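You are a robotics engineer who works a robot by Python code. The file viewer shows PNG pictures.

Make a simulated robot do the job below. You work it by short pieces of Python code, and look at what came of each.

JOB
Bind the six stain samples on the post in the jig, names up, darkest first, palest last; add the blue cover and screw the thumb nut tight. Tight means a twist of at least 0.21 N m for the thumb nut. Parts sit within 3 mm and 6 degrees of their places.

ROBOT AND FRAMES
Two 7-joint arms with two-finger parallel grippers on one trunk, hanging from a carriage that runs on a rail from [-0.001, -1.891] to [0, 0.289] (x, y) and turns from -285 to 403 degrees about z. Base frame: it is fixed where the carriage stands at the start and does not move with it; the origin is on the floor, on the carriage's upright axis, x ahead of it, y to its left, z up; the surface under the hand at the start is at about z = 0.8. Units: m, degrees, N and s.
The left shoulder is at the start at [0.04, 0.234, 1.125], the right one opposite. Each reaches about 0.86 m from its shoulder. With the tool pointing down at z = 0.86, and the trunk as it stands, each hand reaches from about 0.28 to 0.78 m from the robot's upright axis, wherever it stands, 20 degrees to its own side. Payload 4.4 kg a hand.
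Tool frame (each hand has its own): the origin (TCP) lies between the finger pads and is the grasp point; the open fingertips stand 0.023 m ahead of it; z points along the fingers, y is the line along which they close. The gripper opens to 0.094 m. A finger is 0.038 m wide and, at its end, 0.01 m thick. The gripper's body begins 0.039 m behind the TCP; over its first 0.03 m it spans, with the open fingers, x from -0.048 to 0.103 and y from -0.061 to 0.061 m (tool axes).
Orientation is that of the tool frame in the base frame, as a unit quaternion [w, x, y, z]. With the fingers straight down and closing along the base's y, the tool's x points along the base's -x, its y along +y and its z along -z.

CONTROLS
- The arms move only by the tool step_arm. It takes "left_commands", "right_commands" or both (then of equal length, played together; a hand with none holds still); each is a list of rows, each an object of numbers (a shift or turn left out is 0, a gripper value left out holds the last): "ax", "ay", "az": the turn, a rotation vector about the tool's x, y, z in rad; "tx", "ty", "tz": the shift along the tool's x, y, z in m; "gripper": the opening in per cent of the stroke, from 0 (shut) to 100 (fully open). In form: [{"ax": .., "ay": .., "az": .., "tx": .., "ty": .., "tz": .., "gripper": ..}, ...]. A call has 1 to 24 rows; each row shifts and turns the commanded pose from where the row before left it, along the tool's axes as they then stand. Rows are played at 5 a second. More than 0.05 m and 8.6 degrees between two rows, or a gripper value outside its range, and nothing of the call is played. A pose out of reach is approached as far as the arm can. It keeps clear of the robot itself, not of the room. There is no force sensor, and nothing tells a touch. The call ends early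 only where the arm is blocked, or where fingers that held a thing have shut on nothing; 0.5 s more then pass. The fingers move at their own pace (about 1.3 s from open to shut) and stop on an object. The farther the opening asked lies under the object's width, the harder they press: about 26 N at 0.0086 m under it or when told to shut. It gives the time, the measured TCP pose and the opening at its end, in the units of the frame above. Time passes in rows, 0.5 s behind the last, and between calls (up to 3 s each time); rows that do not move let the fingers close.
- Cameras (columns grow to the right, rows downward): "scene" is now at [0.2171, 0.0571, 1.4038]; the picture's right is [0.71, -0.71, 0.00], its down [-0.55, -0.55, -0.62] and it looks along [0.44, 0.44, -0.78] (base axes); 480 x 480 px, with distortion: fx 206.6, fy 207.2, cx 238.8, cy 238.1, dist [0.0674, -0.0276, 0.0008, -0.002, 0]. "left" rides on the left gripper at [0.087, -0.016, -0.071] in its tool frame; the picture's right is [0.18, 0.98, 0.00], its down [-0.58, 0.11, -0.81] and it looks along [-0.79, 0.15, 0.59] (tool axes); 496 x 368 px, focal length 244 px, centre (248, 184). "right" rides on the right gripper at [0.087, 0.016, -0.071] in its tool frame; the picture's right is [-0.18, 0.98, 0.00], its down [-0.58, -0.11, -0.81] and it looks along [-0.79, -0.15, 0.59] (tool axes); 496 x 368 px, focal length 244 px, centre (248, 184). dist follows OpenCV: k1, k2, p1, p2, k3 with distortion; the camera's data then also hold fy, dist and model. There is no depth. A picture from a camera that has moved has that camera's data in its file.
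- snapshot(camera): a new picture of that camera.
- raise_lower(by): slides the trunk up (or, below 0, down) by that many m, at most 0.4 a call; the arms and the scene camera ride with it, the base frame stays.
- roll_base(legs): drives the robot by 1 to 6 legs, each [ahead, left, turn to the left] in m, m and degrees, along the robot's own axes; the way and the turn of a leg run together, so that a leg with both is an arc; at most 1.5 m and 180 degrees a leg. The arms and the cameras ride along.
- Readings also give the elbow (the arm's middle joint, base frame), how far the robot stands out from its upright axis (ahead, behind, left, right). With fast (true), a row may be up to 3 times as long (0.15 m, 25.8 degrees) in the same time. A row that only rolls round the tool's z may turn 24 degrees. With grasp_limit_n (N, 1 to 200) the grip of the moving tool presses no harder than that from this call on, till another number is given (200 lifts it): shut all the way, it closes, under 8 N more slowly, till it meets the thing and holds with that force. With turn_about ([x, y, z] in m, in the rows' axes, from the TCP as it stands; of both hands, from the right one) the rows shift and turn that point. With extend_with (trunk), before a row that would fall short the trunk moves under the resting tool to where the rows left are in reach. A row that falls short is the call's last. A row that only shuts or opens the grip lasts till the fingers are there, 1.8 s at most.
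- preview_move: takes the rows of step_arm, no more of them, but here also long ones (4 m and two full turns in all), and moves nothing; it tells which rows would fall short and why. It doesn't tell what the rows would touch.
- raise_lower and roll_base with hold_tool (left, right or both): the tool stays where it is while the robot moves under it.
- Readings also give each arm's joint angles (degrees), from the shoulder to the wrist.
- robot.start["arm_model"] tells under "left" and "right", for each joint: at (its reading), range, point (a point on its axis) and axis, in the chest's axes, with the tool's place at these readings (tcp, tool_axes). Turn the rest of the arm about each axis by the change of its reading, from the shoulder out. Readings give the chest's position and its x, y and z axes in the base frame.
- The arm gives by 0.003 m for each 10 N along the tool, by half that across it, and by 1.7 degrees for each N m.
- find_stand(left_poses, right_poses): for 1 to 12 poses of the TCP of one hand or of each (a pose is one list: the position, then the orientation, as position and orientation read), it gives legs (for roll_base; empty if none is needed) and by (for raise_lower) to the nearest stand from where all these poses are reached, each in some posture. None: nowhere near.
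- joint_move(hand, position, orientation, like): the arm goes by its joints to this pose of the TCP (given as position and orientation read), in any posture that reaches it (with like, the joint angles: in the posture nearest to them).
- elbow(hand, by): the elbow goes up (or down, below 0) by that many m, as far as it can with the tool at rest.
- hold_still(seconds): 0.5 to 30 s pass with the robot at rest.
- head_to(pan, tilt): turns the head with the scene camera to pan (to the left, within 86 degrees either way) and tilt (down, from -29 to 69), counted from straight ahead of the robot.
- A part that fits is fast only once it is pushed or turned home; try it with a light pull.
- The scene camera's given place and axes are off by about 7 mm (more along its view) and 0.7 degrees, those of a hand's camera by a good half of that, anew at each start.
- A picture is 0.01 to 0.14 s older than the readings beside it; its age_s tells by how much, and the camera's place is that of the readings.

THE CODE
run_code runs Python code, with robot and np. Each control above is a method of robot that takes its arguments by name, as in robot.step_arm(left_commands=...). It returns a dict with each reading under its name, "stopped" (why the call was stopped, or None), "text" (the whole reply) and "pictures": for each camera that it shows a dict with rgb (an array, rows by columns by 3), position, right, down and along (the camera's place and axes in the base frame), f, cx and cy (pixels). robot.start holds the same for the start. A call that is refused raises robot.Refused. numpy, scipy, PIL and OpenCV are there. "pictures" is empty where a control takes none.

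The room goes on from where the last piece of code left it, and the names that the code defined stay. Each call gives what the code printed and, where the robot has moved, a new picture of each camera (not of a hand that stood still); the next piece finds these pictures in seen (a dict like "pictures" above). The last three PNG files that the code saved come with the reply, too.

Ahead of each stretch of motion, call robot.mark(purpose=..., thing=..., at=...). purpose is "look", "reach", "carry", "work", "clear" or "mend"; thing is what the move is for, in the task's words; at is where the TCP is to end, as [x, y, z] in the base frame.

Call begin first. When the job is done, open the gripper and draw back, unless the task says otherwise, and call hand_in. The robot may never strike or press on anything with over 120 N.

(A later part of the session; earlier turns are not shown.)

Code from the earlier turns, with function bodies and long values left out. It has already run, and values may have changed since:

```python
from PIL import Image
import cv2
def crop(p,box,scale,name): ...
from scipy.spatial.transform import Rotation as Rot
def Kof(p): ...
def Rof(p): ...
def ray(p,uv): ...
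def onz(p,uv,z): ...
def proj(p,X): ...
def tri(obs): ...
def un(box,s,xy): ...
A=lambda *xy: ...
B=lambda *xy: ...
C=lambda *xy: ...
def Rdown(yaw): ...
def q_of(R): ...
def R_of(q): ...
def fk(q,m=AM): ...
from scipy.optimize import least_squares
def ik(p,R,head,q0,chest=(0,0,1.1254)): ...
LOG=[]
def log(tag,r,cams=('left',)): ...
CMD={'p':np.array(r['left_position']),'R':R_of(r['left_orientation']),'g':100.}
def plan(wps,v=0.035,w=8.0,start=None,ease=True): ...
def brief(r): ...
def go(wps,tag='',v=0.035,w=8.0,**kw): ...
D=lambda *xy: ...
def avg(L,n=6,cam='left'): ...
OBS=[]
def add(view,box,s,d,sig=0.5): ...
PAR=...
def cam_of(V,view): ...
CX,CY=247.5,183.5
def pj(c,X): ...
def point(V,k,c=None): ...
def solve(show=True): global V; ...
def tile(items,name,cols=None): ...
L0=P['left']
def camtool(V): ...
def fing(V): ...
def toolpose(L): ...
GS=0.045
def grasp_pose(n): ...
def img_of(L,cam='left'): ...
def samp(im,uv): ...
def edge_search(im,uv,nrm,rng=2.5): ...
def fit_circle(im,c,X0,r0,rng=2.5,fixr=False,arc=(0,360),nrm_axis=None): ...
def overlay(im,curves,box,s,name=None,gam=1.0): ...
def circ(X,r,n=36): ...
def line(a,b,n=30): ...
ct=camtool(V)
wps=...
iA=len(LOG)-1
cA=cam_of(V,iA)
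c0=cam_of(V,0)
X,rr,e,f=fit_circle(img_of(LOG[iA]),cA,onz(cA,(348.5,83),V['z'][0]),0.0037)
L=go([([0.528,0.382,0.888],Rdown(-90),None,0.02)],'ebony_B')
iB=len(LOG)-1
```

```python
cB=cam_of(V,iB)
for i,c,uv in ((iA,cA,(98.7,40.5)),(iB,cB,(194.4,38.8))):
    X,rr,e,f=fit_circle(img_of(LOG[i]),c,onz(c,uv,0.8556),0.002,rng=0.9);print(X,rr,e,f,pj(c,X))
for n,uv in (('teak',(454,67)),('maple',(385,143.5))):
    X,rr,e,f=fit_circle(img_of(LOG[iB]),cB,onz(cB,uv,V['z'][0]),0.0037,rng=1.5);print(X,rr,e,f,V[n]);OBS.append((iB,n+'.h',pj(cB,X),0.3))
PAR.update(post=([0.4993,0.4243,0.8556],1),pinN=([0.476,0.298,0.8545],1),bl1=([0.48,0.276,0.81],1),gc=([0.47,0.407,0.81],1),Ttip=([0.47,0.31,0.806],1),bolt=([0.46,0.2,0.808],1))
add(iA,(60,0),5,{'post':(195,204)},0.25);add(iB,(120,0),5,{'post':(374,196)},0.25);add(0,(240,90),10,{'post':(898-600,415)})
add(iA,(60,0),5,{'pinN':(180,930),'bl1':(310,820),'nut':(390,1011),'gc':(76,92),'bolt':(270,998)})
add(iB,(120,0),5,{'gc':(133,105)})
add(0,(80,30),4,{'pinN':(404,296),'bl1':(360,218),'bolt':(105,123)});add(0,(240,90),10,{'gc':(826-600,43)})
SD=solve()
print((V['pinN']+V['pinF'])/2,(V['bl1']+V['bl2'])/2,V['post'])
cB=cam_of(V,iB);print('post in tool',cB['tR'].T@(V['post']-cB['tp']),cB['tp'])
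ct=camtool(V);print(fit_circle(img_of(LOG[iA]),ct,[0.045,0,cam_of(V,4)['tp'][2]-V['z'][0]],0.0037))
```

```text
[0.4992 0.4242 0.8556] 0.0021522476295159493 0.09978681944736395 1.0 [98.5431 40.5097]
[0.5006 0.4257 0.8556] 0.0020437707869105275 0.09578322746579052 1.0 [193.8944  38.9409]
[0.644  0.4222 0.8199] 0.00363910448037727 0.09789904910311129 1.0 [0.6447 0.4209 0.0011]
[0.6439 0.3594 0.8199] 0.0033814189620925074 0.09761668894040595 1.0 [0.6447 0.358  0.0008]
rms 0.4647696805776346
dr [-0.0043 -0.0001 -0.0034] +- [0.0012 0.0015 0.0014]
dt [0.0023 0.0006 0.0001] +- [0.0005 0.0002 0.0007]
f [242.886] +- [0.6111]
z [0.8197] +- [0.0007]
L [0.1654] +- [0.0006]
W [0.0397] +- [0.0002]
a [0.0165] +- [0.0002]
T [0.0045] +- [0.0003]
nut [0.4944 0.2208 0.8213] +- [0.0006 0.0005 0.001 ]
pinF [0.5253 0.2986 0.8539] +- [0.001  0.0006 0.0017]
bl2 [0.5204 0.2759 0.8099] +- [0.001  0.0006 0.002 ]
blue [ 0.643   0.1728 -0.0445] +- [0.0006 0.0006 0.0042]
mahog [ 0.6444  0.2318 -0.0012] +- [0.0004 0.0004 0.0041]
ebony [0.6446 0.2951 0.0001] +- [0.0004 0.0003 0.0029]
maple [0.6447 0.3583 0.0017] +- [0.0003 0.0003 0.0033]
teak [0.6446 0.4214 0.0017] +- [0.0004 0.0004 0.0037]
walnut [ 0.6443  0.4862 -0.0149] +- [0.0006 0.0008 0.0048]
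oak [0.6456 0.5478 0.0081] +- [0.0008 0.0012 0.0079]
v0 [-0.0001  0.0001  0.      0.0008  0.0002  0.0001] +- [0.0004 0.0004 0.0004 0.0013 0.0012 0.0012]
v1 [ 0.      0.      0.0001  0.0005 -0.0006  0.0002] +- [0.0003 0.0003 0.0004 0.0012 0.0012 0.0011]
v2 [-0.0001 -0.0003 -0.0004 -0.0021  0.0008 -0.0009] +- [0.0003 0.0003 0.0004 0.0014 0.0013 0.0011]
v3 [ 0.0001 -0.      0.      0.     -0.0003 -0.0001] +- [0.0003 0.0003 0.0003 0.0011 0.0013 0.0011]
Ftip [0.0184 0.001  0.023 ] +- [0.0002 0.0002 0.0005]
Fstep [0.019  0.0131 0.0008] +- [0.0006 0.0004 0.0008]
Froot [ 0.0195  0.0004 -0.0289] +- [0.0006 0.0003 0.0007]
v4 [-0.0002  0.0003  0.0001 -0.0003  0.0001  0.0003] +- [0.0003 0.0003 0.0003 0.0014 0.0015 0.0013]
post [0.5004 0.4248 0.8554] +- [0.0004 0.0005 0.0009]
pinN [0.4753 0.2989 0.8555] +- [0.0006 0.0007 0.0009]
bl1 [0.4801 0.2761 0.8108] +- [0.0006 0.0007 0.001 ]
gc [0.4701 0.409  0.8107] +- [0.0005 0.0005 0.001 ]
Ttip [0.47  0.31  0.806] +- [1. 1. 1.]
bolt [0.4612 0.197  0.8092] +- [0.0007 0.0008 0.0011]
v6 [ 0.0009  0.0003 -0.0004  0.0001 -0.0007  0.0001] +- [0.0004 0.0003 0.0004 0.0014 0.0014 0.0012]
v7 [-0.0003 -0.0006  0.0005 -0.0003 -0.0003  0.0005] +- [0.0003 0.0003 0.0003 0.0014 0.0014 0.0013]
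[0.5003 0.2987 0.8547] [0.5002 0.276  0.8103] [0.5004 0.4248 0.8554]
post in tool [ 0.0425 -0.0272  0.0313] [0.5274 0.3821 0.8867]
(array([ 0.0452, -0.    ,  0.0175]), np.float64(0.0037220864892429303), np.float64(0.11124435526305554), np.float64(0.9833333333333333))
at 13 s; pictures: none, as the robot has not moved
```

```python
L=go([([0.5006,0.3795,0.880],Rdown(-90),None,0.015)],'ebony_C');avg(L);iC=len(LOG)-1
def postview(i,name='a.png',hole=None):
    c=cam_of(V,i);ct=camtool(V)
    cur=[pj(c,circ(V['post'],0.002,16))]
    if hole is not None: cur+=[pj(ct,circ(hole,0.0037,16)),pj(ct,circ(np.array(hole)+[0,0,0.0045],0.0037,16))]
    im=img_of(LOG[i]);Image.fromarray(np.hstack([overlay(im,[],(240,35,290,85),12,gam=.7),overlay(im,cur,(240,35,290,85),12,gam=.7)])).save(name)
    print('post in tool (by readings)',c['tR'].T@(V['post']-c['tp']),c['tp'])
postview(iC,hole=[0.0452,0,0.0175])
```

```text
t 13.7 stop None pos [0.4991, 0.3796, 0.8798] err mm [-1.5  0.1 -0.2] rot err [ 0.24 -0.24 -0.  ] grip 0.0387 
  q [-38.2, 64.2, 41.2, 118.1, 72.0, -99.2, -55.1] elbow [0.2182, 0.5407, 0.9945] chest [-0.0001, -0.0002, 1.1253]
post in tool (by readings) [0.0448 0.0015 0.024 ] [0.4987 0.3798 0.8793]
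at 14 s; pictures: scene, left, a.png
```

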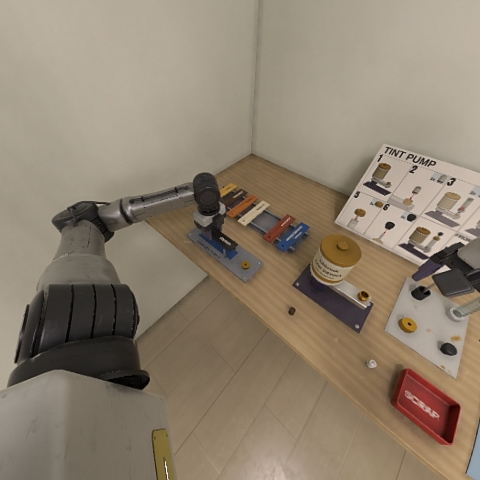

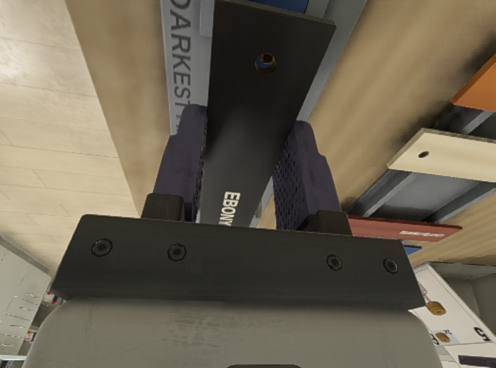

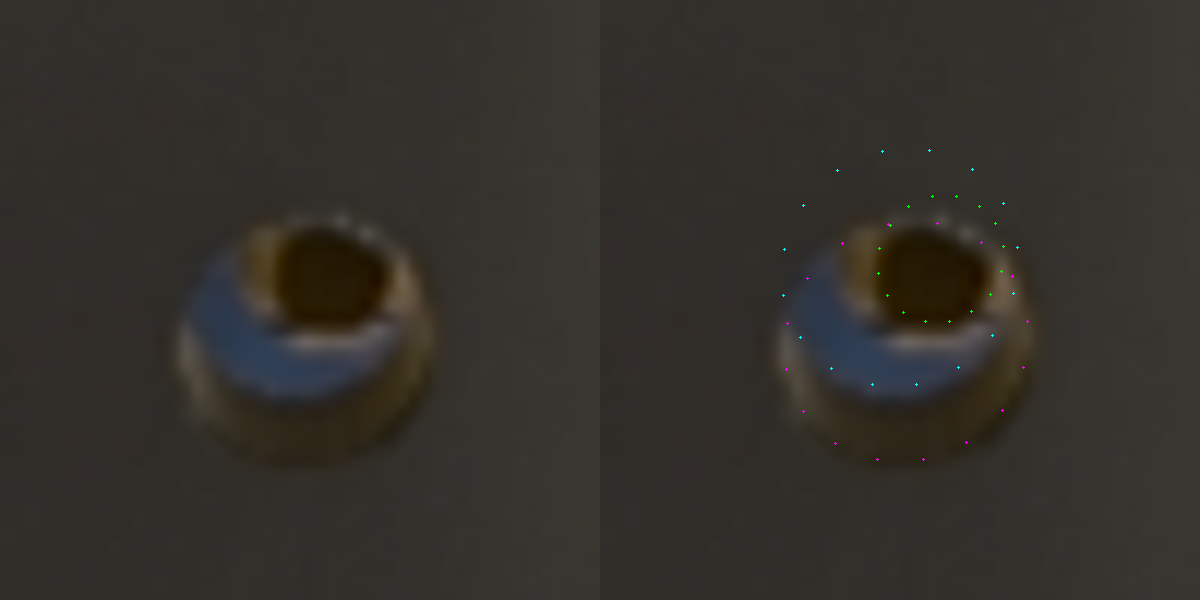

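```python
def toolz(uv,z):
    ct=camtool(V);d=ct['R']@np.r_[(np.array(uv)-[CX,CY])/ct['f'],1];return ct['position']+d*(z-ct['position'][2])/d[2]
pt=toolz(un((240,35),12,(333,273)),0.024);print(pt)
d=CMD['R']@np.r_[pt[:2]-[0.0452,0],0];print(d)
p=CMD['p']+d
L=go([(p+[0,0,-0.001],CMD['R'],None),(p+[0,0,-0.006],CMD['R'],None,0.003)],'ebony_D');avg(L)
postview(len(LOG)-1,hole=[0.0452,0,0.0175])
```

```text
[0.0444 0.0014 0.024 ]
[ 0.0014 -0.0008  0.    ]
t 15.1 stop None pos [0.501, 0.3787, 0.872] err mm [-1.  0. -2.] rot err [ 0.24 -0.24 -0.  ] grip 0.0387 
  q [-37.9, 64.4, 40.0, 117.6, 71.6, -98.3, -55.1] elbow [0.2195, 0.5387, 0.9984] chest [-0.0002, -0.0003, 1.1253]
post in tool (by readings) [ 0.0458 -0.0001  0.0172] [0.5004 0.3789 0.8725]
at 15 s; pictures: scene, left, a.png
```

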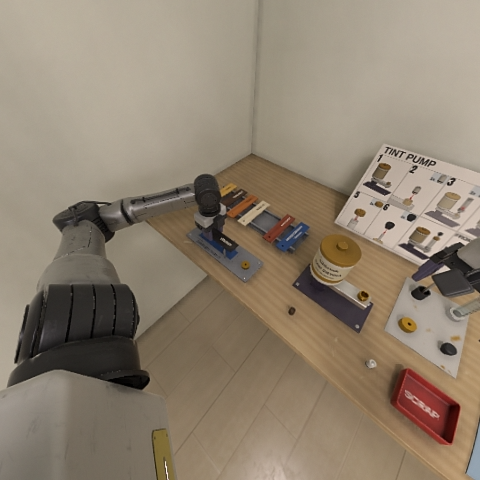

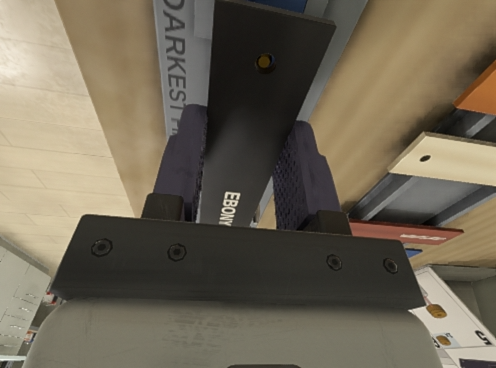

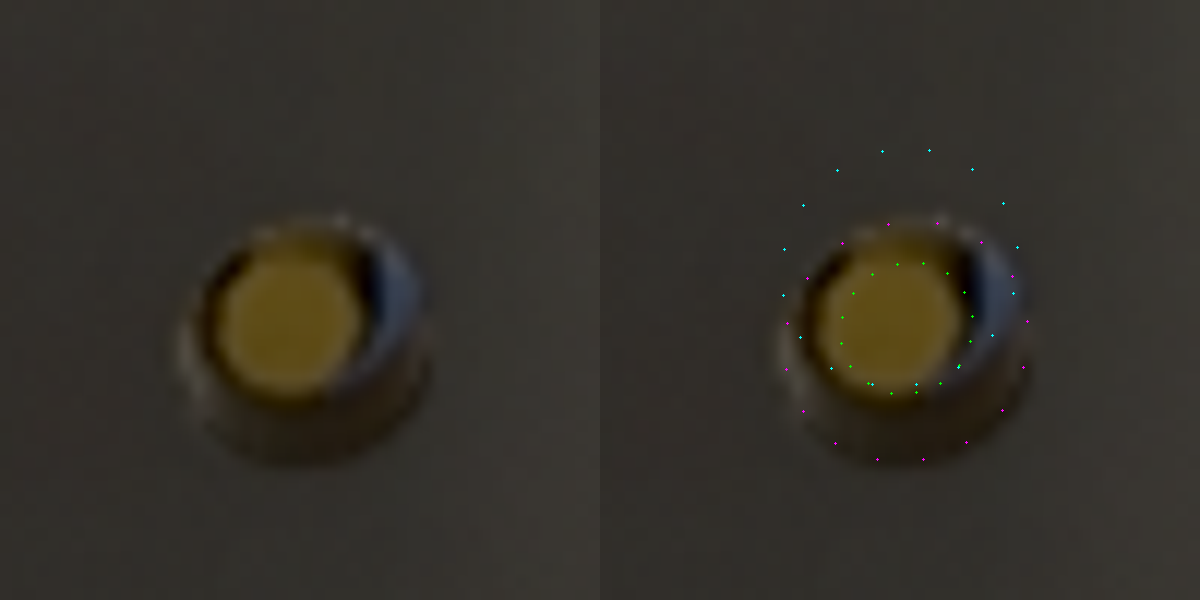

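```python
p=CMD['p']+[-0.0004,0.0002,0]
L=go([(p+[0,0,-0.004],CMD['R'],None),([p[0],p[1],0.8385],CMD['R'],None,0.008),([p[0],p[1],0.8345],CMD['R'],None)],'ebony_E');avg(L)
crop(L['pics']['left'],(130,0,370,230),4,'a.png')
c=cam_of(V,len(LOG)-1);print(c['tR'].T@(V['post']-c['tp']),c['tp'],pj(c,V['post']))
```

```text
t 16.6 stop None pos [0.5019, 0.3794, 0.8348] err mm [0.3 0.5 0.3] rot err [ 0.08 -0.24 -0.  ] grip 0.0387 
  q [-37.7, 63.4, 34.3, 115.5, 68.4, -93.2, -56.0] elbow [0.2133, 0.5365, 0.9901] chest [-0.0002, -0.0002, 1.1254]
[ 0.0447 -0.0004 -0.0207] [0.5008 0.3801 0.8346] [269.4794 136.6229]
at 17 s; pictures: scene, left, a.png
```

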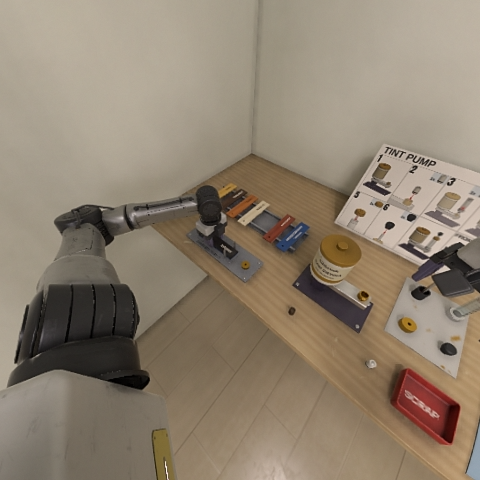

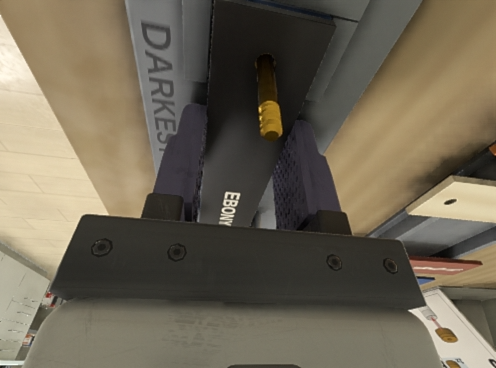

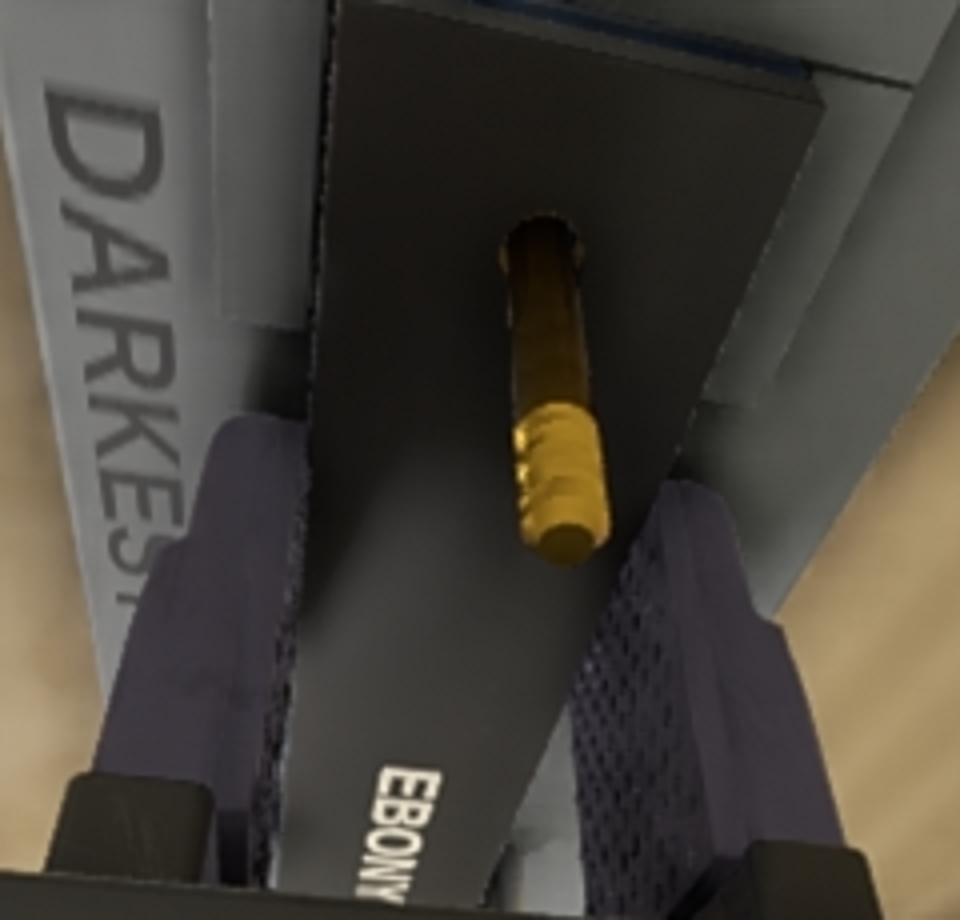

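```python
iE=len(LOG)-1
p=CMD['p']+[0,0,-0.0018]
robot.mark(purpose='clear',thing='ebony stain sample',at=[p[0],p[1],0.89])
L=go([(p,CMD['R'],None),(p,CMD['R'],56),([p[0],p[1],0.89],CMD['R'],None,0.02)],'ebony_up');avg(L);iU=len(LOG)-1
crop(L['pics']['left'],(130,0,370,230),4,'a.png')
```

```text
t 18.4 stop None pos [0.5006, 0.3785, 0.8903] err mm [-1.  -0.4  0.3] rot err [ 0.08 -0.24 -0.  ] grip 0.053 
  q [-37.3, 64.7, 42.1, 118.3, 73.0, -100.8, -54.8] elbow [0.2218, 0.538, 1.0001] chest [-0.0001, -0.0003, 1.1253]
at 18 s; pictures: scene, left, a.png
```

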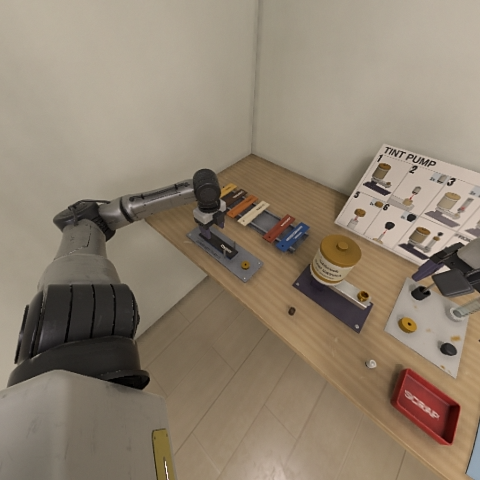

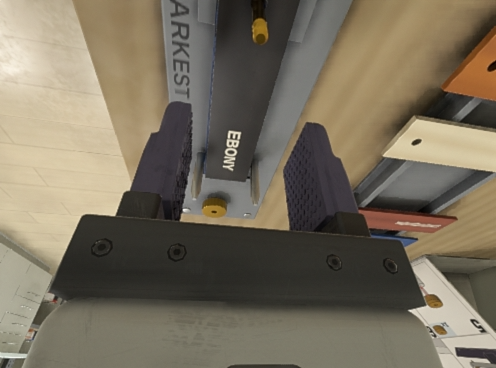

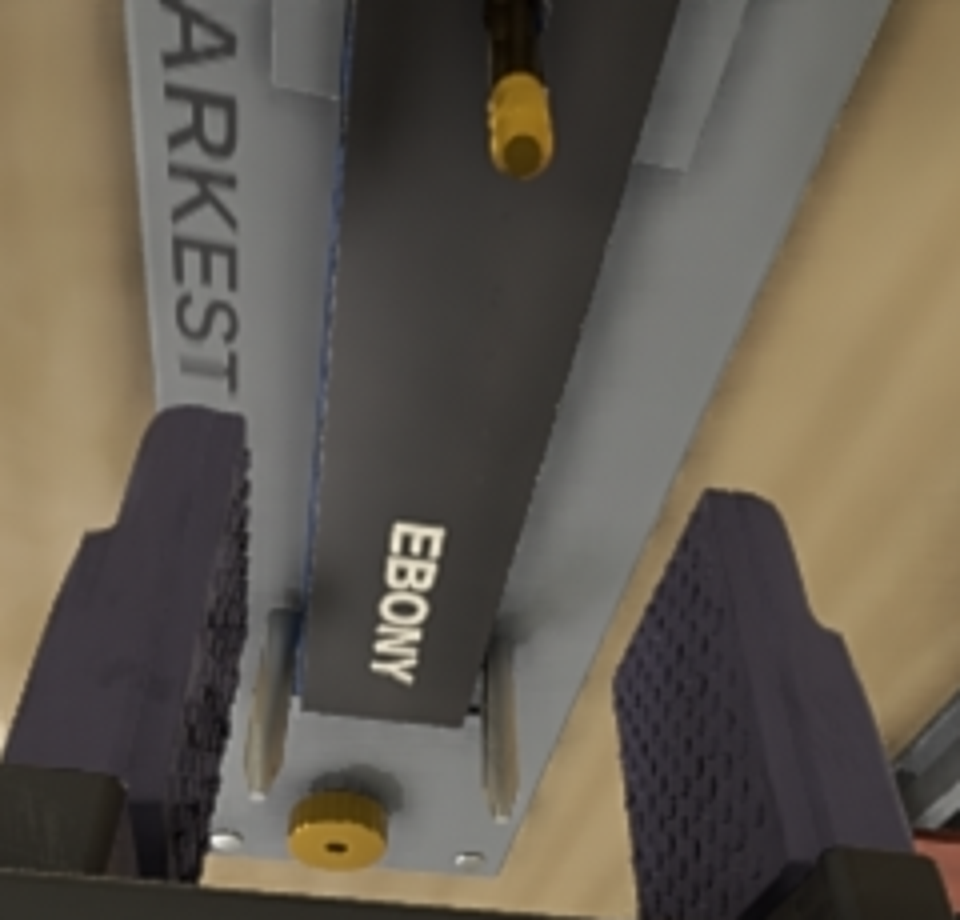

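```python
add(iU,(130,0),4,{'post':(521,154)},0.25);add(iE,(130,0),4,{'post':(566,544)},0.4)
add(iU,(130,0),4,{'pinN':(257,796),'pinF':(501,819),'nut':(337,847),'gc':(274,86),'bolt':(225,842)});add(iE,(130,0),4,{'gc':(217,318)})
cU=cam_of(V,iU);X,rr,e,f=fit_circle(img_of(LOG[iU]),cU,onz(cU,(416,142.5),V['z'][0]),0.0037,rng=1.5);OBS.append((iU,'maple.h',pj(cU,X),0.3))
SD=solve(False);print({k:V[k] for k in ('dr','dt','f','z','post','nut','pinN','pinF')})
g,Rg=grasp_pose('walnut')
robot.mark(purpose='reach',thing='walnut stain sample',at=g.tolist())
wps=[(g+[-0.015,-0.008,0.045],Rdown(-8),None),(g+[0,0,0.018],Rg,None,0.02)]
print(robot.preview_move(left_commands=plan(wps)[0])['text'])
L=go(wps,'walnut_hover',w=8.4);avg(L);
```

```text
rms 0.498322698799171
  out (11, 'gc') [-2.0256 -0.77  ]
{'dr': array([-0.0043,  0.0003, -0.0031]), 'dt': array([0.0022, 0.0007, 0.0002]), 'f': array([242.874]), 'z': array([0.8197]), 'post': array([0.5002, 0.4246, 0.855 ]), 'nut': array([0.4944, 0.2208, 0.8212]), 'pinN': array([0.4752, 0.2989, 0.8554]), 'pinF': array([0.525 , 0.2984, 0.8549])}
every row is in reach
t 21.3 stop None pos [0.6885, 0.4837, 0.855] err mm [-0.9 -1.9 -0.3] rot err [ 0.11 -0.34  0.2 ] grip 0.053 
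  q [-58.4, 109.5, 16.5, 61.7, 123.4, -58.9, -0.7] elbow [0.3979, 0.4543, 1.1703] chest [0.0, -0.0003, 1.1246]
at 21 s; pictures: scene, left
```

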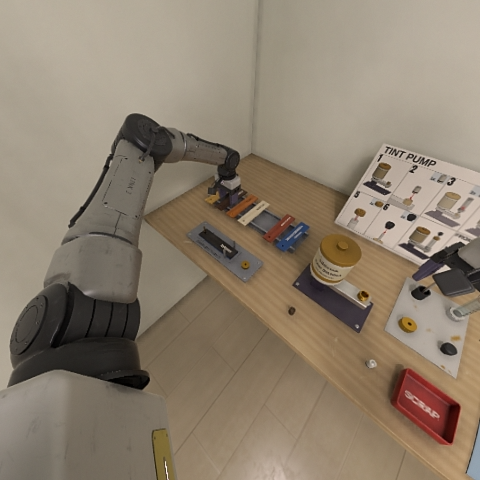

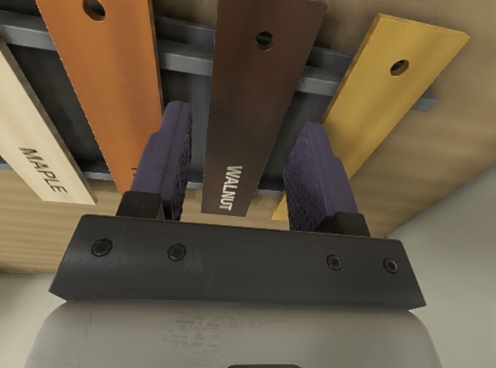

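```python
def strip_pts(x,W,far=True):
    hx,hy,z,yaw,pit=x
    R=Rot.from_euler('ZY',[yaw,pit]).as_matrix()
    s=np.r_[np.linspace(0.014,-0.022,25),np.linspace(-0.07,-0.14,20)]
    Pp=[np.c_[s,0*s+W/2,0*s],np.c_[s,0*s-W/2,0*s]];Tg=[np.tile([1,0,0],(2*len(s),1))]
    an=np.linspace(0,2*np.pi,48,endpoint=False);Pp.append(0.0037*np.c_[np.cos(an),np.sin(an),0*an]);Tg.append(np.c_[-np.sin(an),np.cos(an),0*an])
    if far:
        t=np.linspace(-0.016,0.016,14);Pp.append(np.c_[0*t-0.1489,t,0*t]);Tg.append(np.tile([0,1,0],(14,1)))
    return np.vstack(Pp)@R.T+[hx,hy,z],np.vstack(Tg)@R.T
def fit_strip(L,x0,far=True,W=0.0397,name=None,rngs=(4,2.5,1.5,1.2),sz=0.002,sp=0.02):
    im=img_of(L);ct=camtool(V);x0=np.array(x0,float);x=x0.copy()
    for rng in rngs:
        Pp,Tg=strip_pts(x,W,far);uv=pj(ct,Pp);t=pj(ct,Pp+Tg*1e-5)-uv;t/=np.linalg.norm(t,axis=1)[:,None];n=np.c_[t[:,1],-t[:,0]]
        m,g=edge_search(im,uv,n,rng);w=(g>3)*1.
        s=least_squares(lambda x:np.r_[((pj(ct,strip_pts(x,W,far)[0])-m)*n).sum(1)*w,(x[2]-x0[2])/sz*.3,(x[4]-x0[4])/sp*.3],x,loss='cauchy',f_scale=.5,x_scale=[1e-3,1e-3,1e-3,1e-2,1e-2]);x=s.x
    if name: overlay(im,[pj(ct,strip_pts(x,W,far)[0])],(150,0,370,230),4,name,.7)
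    print('strip in tool: hole mm',(x[:3]*1000).round(2),'yaw,pitch deg',np.degrees(x[3:]).round(2),'res',np.median(np.abs(s.fun[:-2][w>0])).round(2),w.mean().round(2))
    return x
def expect(L,n):
    p,R=toolpose(L);h=R.T@(point(V,n+'.h')-p);d=R.T@(-np.array([np.cos(V[n][2]),np.sin(V[n][2]),0]))
    return np.r_[h,np.arctan2(d[1],d[0]),-np.arcsin(d[2])]
for i in (4,5,6,7,8): print(LOG[i]['tag']);fit_strip(LOG[i],[0.0452,0,0.0175,0,0],far=False,rngs=(2.5,1.5,1.2))
print(expect(LOG[4],'ebony'),expect(L,'walnut'))
x=fit_strip(L,expect(L,'walnut'),name='a.png')
```

```text
ebony_open
strip in tool: hole mm [45.05  0.79 16.93] yaw,pitch deg [0.21 0.11] res 0.28 0.94
ebony_closed
strip in tool: hole mm [45.15  0.03 17.17] yaw,pitch deg [ 0.11 -0.  ] res 0.28 0.89
ebony_A
strip in tool: hole mm [45.13 -0.04 17.62] yaw,pitch deg [ 0.06 -0.17] res 0.18 0.91
ebony_B
strip in tool: hole mm [45.1   0.01 17.67] yaw,pitch deg [ 0.16 -0.13] res 0.11 0.94
ebony_C
strip in tool: hole mm [44.78  0.01 17.66] yaw,pitch deg [ 0.17 -0.15] res 0.13 0.95
[0.045  0.0011 0.0174 0.0004 0.0012] [0.0444 0.0009 0.0358 0.0032 0.0045]
strip in tool: hole mm [45.63  0.3  34.21] yaw,pitch deg [0.31 0.39] res 0.2 0.94
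at 21 s; pictures: a.png
```

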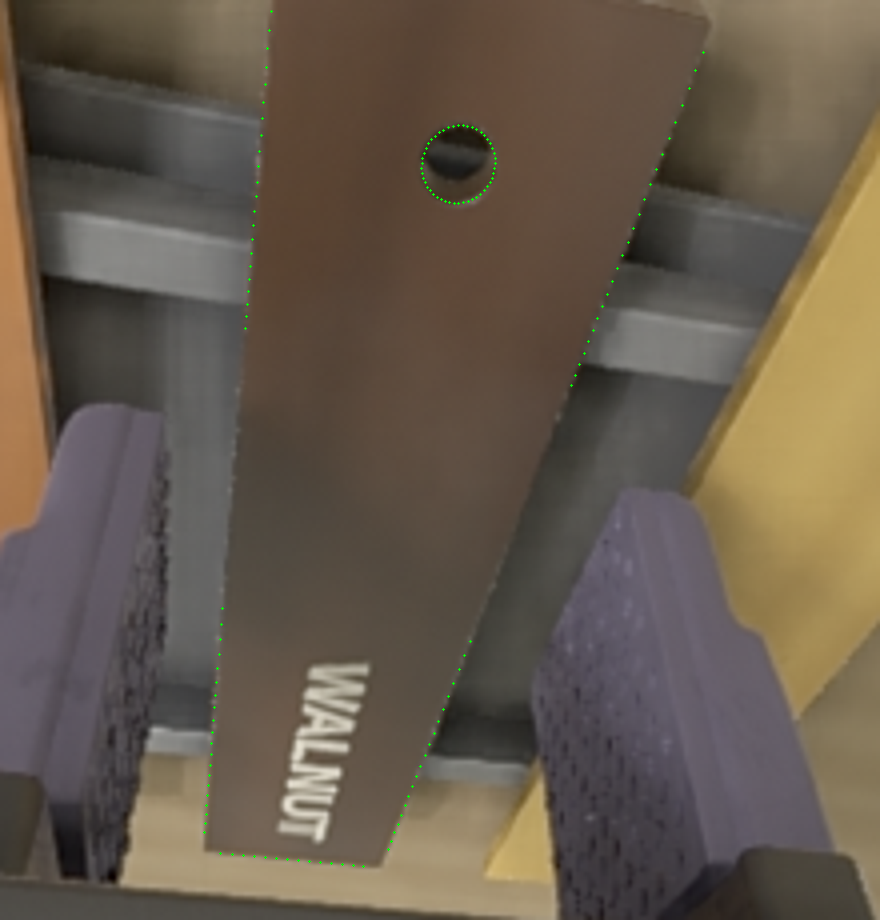

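```python
def descend_grasp(n,L,x):
    e=expect(L,n);z=0.5*(x[2]+0.0005)+0.5*e[2]
    h=toolz(pj(camtool(V),x[:3]),z)
    yaw=x[3]-np.radians(0.12)
    c=h+np.array([-GS*np.cos(yaw),-GS*np.sin(yaw),0])
    d=CMD['R']@np.r_[c[:2],0];d[2]=-(z-0.0172)
    R=CMD['R']@Rot.from_rotvec([0,0,yaw]).as_matrix();p=CMD['p']+d
    robot.mark(purpose='reach',thing=THING[n],at=p.tolist())
    L=go([(p,R,None,0.007),(p,R,None),(p,R,30)],n+'_closed');avg(L)
    return L,fit_strip(L,[0.045,0,0.0173,0,0],far=False,name='a.png')
THING=dict(walnut='walnut stain sample',mahog='mahogany stain sample',teak='teak stain sample',oak='oak stain sample',maple='maple stain sample',blue='blue cover')
L,x=descend_grasp('walnut',L,x)
```

```text
t 23.1 stop None pos [0.6878, 0.4869, 0.8362] err mm [-1.4  1.  -1. ] rot err [ 0.11 -0.23  0.28] grip 0.039 
  q [-62.8, 109.9, 18.1, 60.6, 125.2, -56.8, -1.9] elbow [0.4041, 0.4551, 1.1595] chest [-0.0001, -0.0003, 1.1245]
strip in tool: hole mm [44.37  0.11 16.21] yaw,pitch deg [ 0.6 -0.9] res 0.3 0.86
at 23 s; pictures: scene, left, a.png
```

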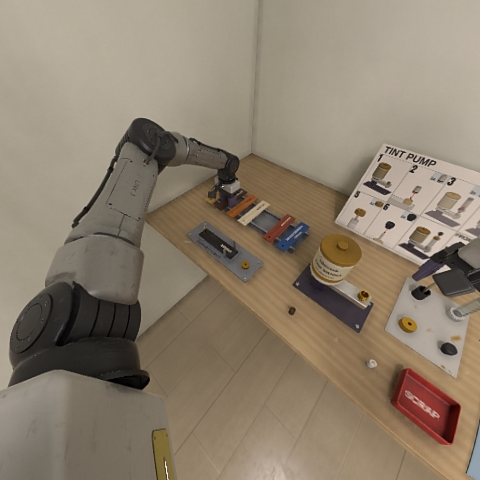

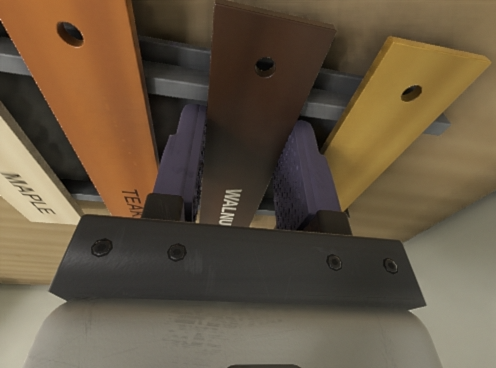

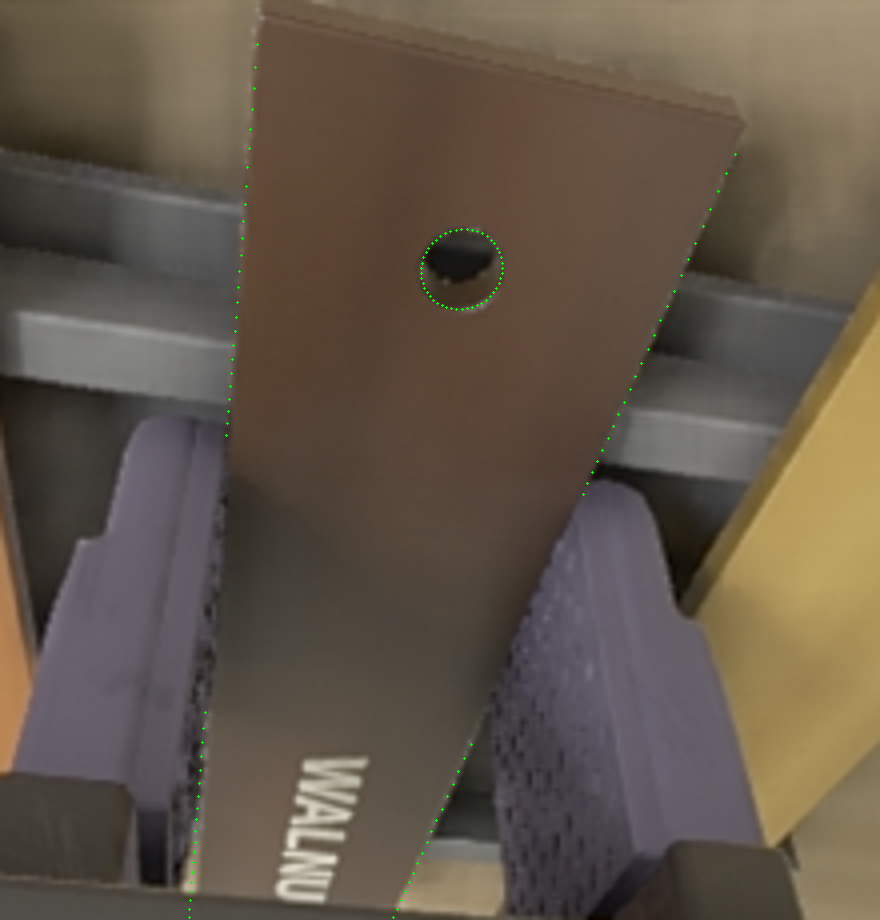

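```python
def strip_pts(x,W,far=True):
    hx,hy,z,yaw,pit=x
    R=Rot.from_euler('ZY',[yaw,pit]).as_matrix()
    s=np.r_[np.linspace(0.014,-0.022,25),np.linspace(-0.07,-0.14 if far else -0.125,20)]
    Pp=[np.c_[s,0*s+W/2,0*s],np.c_[s,0*s-W/2,0*s]];Tg=[np.tile([1,0,0],(2*len(s),1))]
    an=np.linspace(0,2*np.pi,48,endpoint=False);Pp.append(0.0037*np.c_[np.cos(an),np.sin(an),0*an]);Tg.append(np.c_[-np.sin(an),np.cos(an),0*an])
    if far:
        t=np.linspace(-0.016,0.016,14);Pp.append(np.c_[0*t-0.1489,t,0*t]);Tg.append(np.tile([0,1,0],(14,1)))
    return np.vstack(Pp)@R.T+[hx,hy,z],np.vstack(Tg)@R.T
def carry(n,x,k):
    p0=CMD['p'].copy();tgt=np.array([V['post'][0]+0.0010-x[1],V['post'][1]-x[0]-0.0003,V['post'][2]+x[2]+0.004+0.0038])
    robot.mark(purpose='carry',thing=THING[n],at=[tgt[0],tgt[1],0.833+0.004*k])
    u=tgt-p0;u[2]=0;u/=np.linalg.norm(u)
    wps=[(p0+[0,0,0.02],CMD['R'],None,0.012),(np.r_[(p0+0.02*u)[:2],0.885],Rdown(-8),None,0.02),(np.r_[(tgt-0.02*u)[:2],0.897],Rdown(-86),None),(tgt+[0,0,0.008],Rdown(-90),None,0.012),(tgt,Rdown(-90),None,0.004)]
    L=go(wps,n+'_over',w=8.4);avg(L)
    x=fit_strip(L,x,far=False,rngs=(2.5,1.5,1.2));postview(len(LOG)-1,hole=x[:3]);return L,x
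L,x=carry('walnut',x,1)
```

```text
t 27.1 stop None pos [0.4998, 0.38, 0.8788] err mm [-1.2  0.  -0.2] rot err [ 0.   -0.32 -0.  ] grip 0.039 
  q [7.4, 113.0, -44.2, 117.8, 96.5, -48.3, -50.4] elbow [0.2905, 0.5147, 1.2522] chest [-0.0002, -0.0003, 1.1251]
strip in tool: hole mm [44.14  0.1  16.68] yaw,pitch deg [ 0.48 -0.66] res 0.19 0.92
post in tool (by readings) [0.044  0.0011 0.024 ] [0.4989 0.3807 0.8789]
at 27 s; pictures: scene, left, a.png
```

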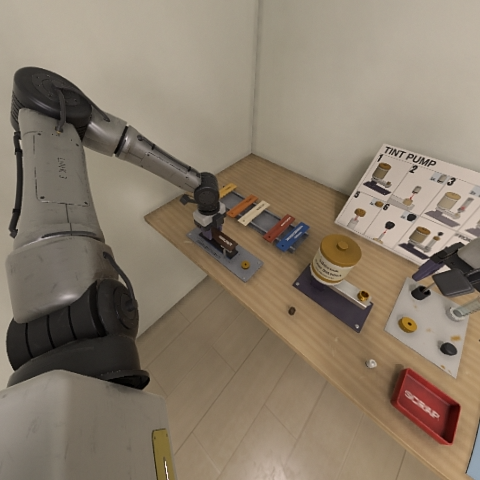

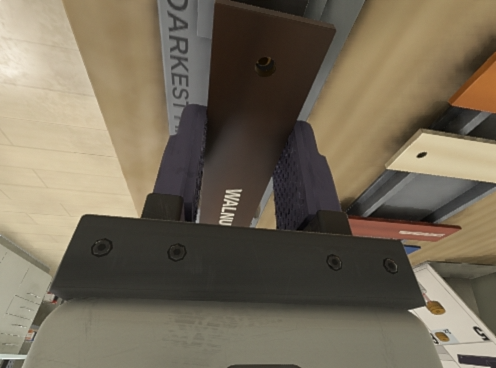

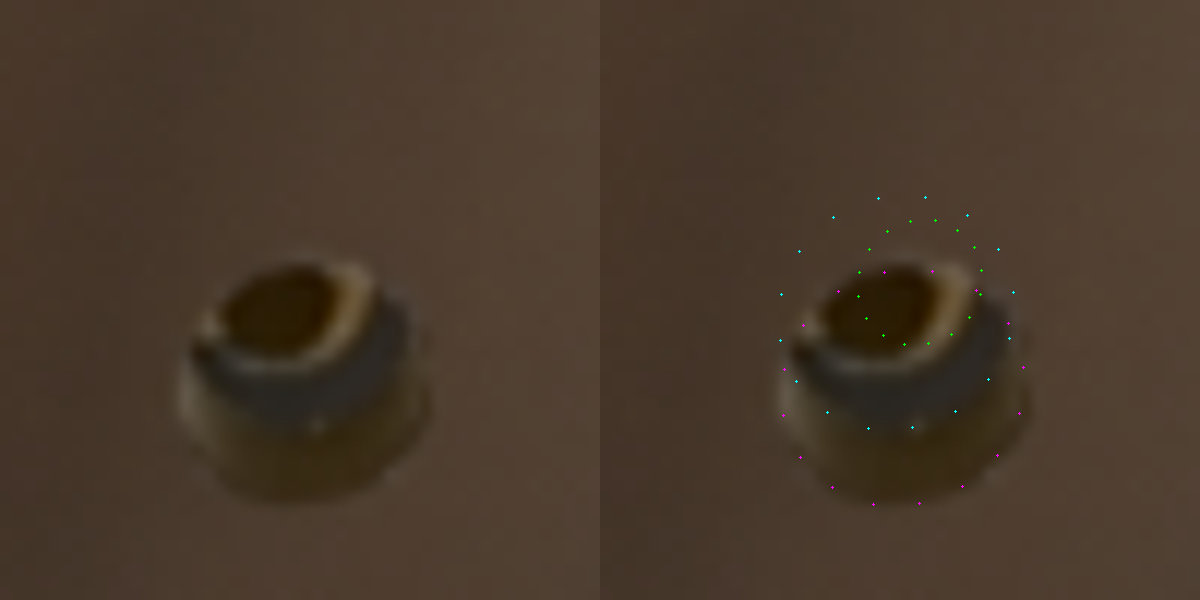

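```python
def thread(n,L,x,tip12):
    p,R=toolpose(L);zt=(R.T@(V['post']-p))[2]
    pt=toolz(un((240,35),12,tip12),zt);print('tip in tool',pt*1000,'off',(pt[:2]-x[:2])*1000)
    Rn=CMD['R']@Rot.from_rotvec([0,0,-(x[3]-np.radians(0.15))]).as_matrix()
    pn=CMD['p']+CMD['R']@np.r_[x[:2]+0.8*(pt[:2]-x[:2]),0]-Rn@np.r_[x[:2],0]
    L=go([(pn+[0,0,-0.001],Rn,None),(pn+[0,0,-0.010],Rn,None,0.003)],n+'_on');avg(L)
    x2=fit_strip(L,x,far=False,rngs=(2.5,1.5,1.2));postview(len(LOG)-1,hole=x[:3]);return L
L=thread('walnut',L,x,(277,297))
```

```text
tip in tool [43.2725 -0.1776 23.9561] off [-0.8657 -0.2741]
t 28.3 stop None pos [0.5004, 0.3791, 0.8683] err mm [-0.7 -0.2 -0.7] rot err [ 0.   -0.32  0.24] grip 0.039 
  q [6.6, 111.6, -44.1, 117.4, 95.0, -48.0, -48.9] elbow [0.2919, 0.5159, 1.2433] chest [-0.0001, -0.0003, 1.125]
strip in tool: hole mm [44.26  0.1  16.79] yaw,pitch deg [ 0.58 -1.06] res 0.19 0.86
post in tool (by readings) [0.0449 0.     0.0134] [0.5005 0.3797 0.8684]
at 28 s; pictures: scene, left, a.png
```

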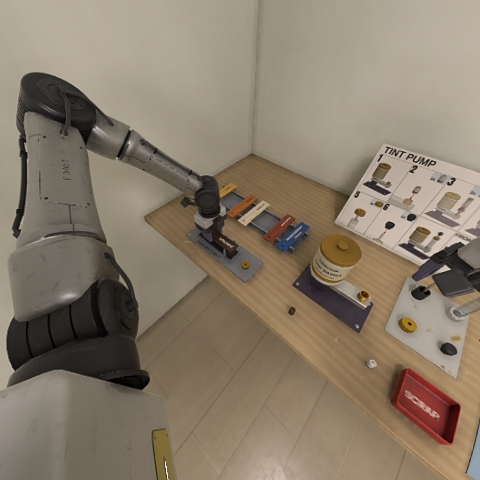

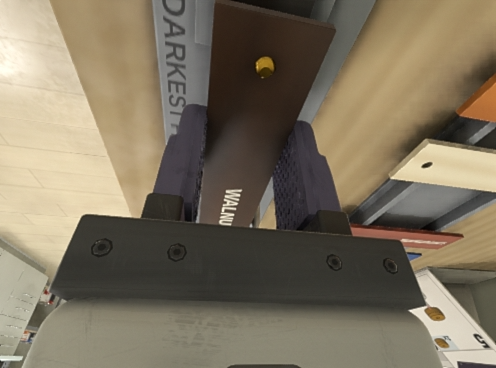

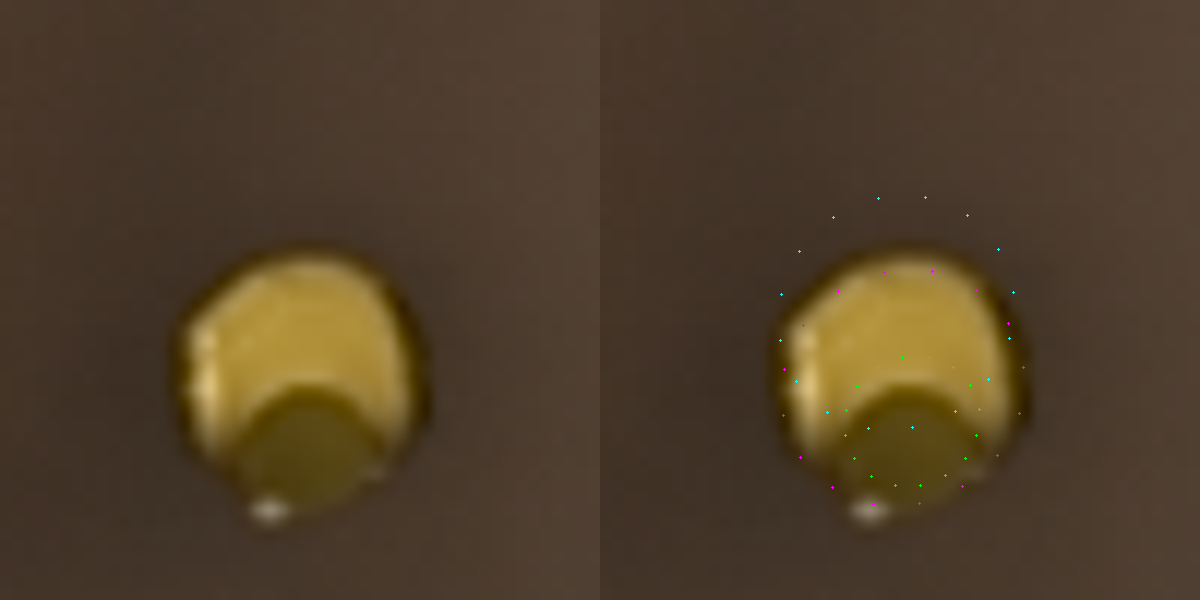

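```python
def lower(n,L,x,k):
    dz=np.clip(CMD['p'][2]-toolpose(L)[0][2],0,0.001)
    z=0.8103+0.004*k+0.0224+dz;p=CMD['p']
    L=go([([p[0],p[1],z+0.004],CMD['R'],None,0.008),([p[0],p[1],z],CMD['R'],None)],n+'_down');avg(L)
    x2=fit_strip(L,x,far=False,rngs=(3,1.5,1.2));crop(L['pics']['left'],(130,0,370,230),3,'a.png')
    ok=abs(x2[2]-x[2])<0.0012 and abs(x2[4]-x[4])<np.radians(1.5) and not L['r']['stopped'];print('level',ok);return L,ok
def release_next(n,nxt):
    p=CMD['p'].copy()
    robot.mark(purpose='clear',thing=THING[n],at=[p[0],p[1],0.89])
    L=go([(p,CMD['R'],56),([p[0],p[1],0.89],CMD['R'],None,0.02)],n+'_up');avg(L)
    crop(L['pics']['left'],(130,0,370,230),3,'b.png')
    if nxt is None: return L,None
    g,Rg=grasp_pose(nxt);robot.mark(purpose='reach',thing=THING[nxt],at=g.tolist())
    u=g-p;u[2]=0;u/=np.linalg.norm(u)
    L=go([(g-0.017*u+[0,0,0.045],Rdown(-8),None),(g+[0.0005,0.0005,0.018],Rg,None,0.02)],nxt+'_hover',w=8.4);avg(L)
    print('expect',expect(L,nxt))
    return L,fit_strip(L,expect(L,nxt),name='c.png')
L,ok=lower('walnut',L,x,1)
if ok: L,x=release_next('walnut','mahog')
```

```text
t 29.6 stop None pos [0.5008, 0.3785, 0.8397] err mm [-0.3 -0.8  2.4] rot err [-0.16 -0.16  0.08] grip 0.039 
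  q [4.5, 107.8, -43.9, 115.9, 90.8, -47.5, -46.9] elbow [0.3005, 0.52, 1.2186] chest [0.0005, 0.0007, 1.1246]
strip in tool: hole mm [43.91  0.14 17.15] yaw,pitch deg [ 0.99 -2.28] res 0.2 0.76
level False
at 30 s; pictures: scene, left, a.png
```

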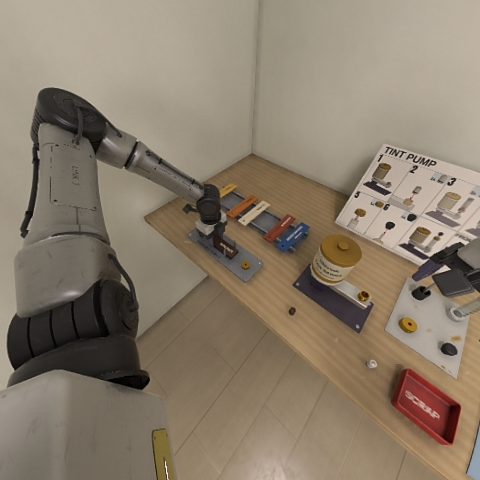

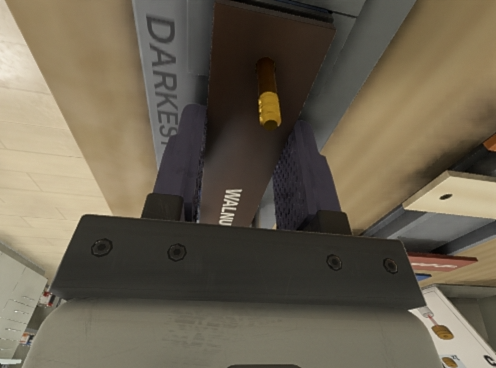

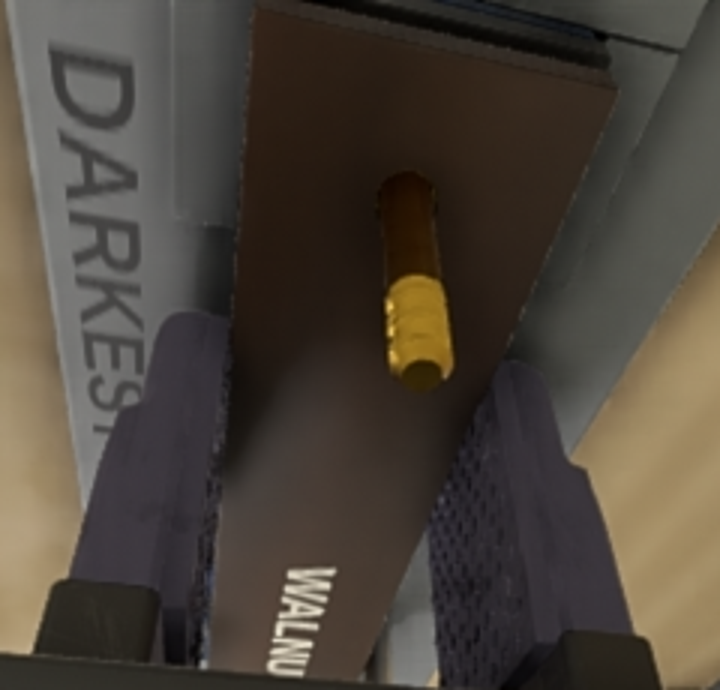

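```python
def shift(La,Lb,box):
    a=img_of(La).mean(2).astype(np.float32);b=img_of(Lb).mean(2).astype(np.float32)
    T=a[box[1]:box[3],box[0]:box[2]];Wm=np.array([[1,0,box[0]],[0,1,box[1]]],np.float32)
    try: cc,Wm=cv2.findTransformECC(T,b,Wm,cv2.MOTION_TRANSLATION,(3,100,1e-6),None,1)
    except Exception as e: return np.array([9,9]),0
    return Wm[:,2]-box[:2],cc
print([l['tag'] for l in LOG[-4:]])
print(shift(LOG[-3],LOG[-1],(220,184,248,220)),shift(LOG[-2],LOG[-1],(220,184,248,220)))
c=cam_of(V,len(LOG)-1);print(c['tp'],pj(c,V['post']),un((130,0),3,(421,375)))
for z in (-0.018,-0.017,-0.016,-0.015):print(toolz(un((130,0),3,(421,375)),z))
tile([(LOG[-1]['pics']['left'],(270,0,370,60),7,.6),(LOG[iE]['pics']['left'],(270,0,370,60),7,.6),(LOG[-1]['pics']['left'],(180,170,280,230),7,.6),(LOG[-2]['pics']['left'],(180,170,280,230),7,.6)],'a.png',2)
cU=cam_of(V,iU)
for z in (0.8135,0.8145,0.8155): print(onz(cU,un((130,0),4,(301,710)),z),onz(cU,un((130,0),4,(463,727)),z))
```

```text
['walnut_closed', 'walnut_over', 'walnut_on', 'walnut_down']
(array([0.0139, 0.0005]), 0.9997811922638212) (array([ 0.0098, -0.0052]), 0.9998135362208026)
[0.4998 0.3787 0.8395] [273.745  121.0756] (270.0, 124.66666666666667)
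[ 0.0465 -0.0006 -0.018 ]
[ 0.0457 -0.0003 -0.017 ]
[ 0.0449 -0.0001 -0.016 ]
[ 0.0441  0.0002 -0.015 ]
[0.481  0.2735 0.8135] [0.5216 0.2737 0.8135]
[0.4811 0.2748 0.8145] [0.5214 0.275  0.8145]
[0.4811 0.2761 0.8155] [0.5211 0.2763 0.8155]
at 30 s; pictures: a.png
```

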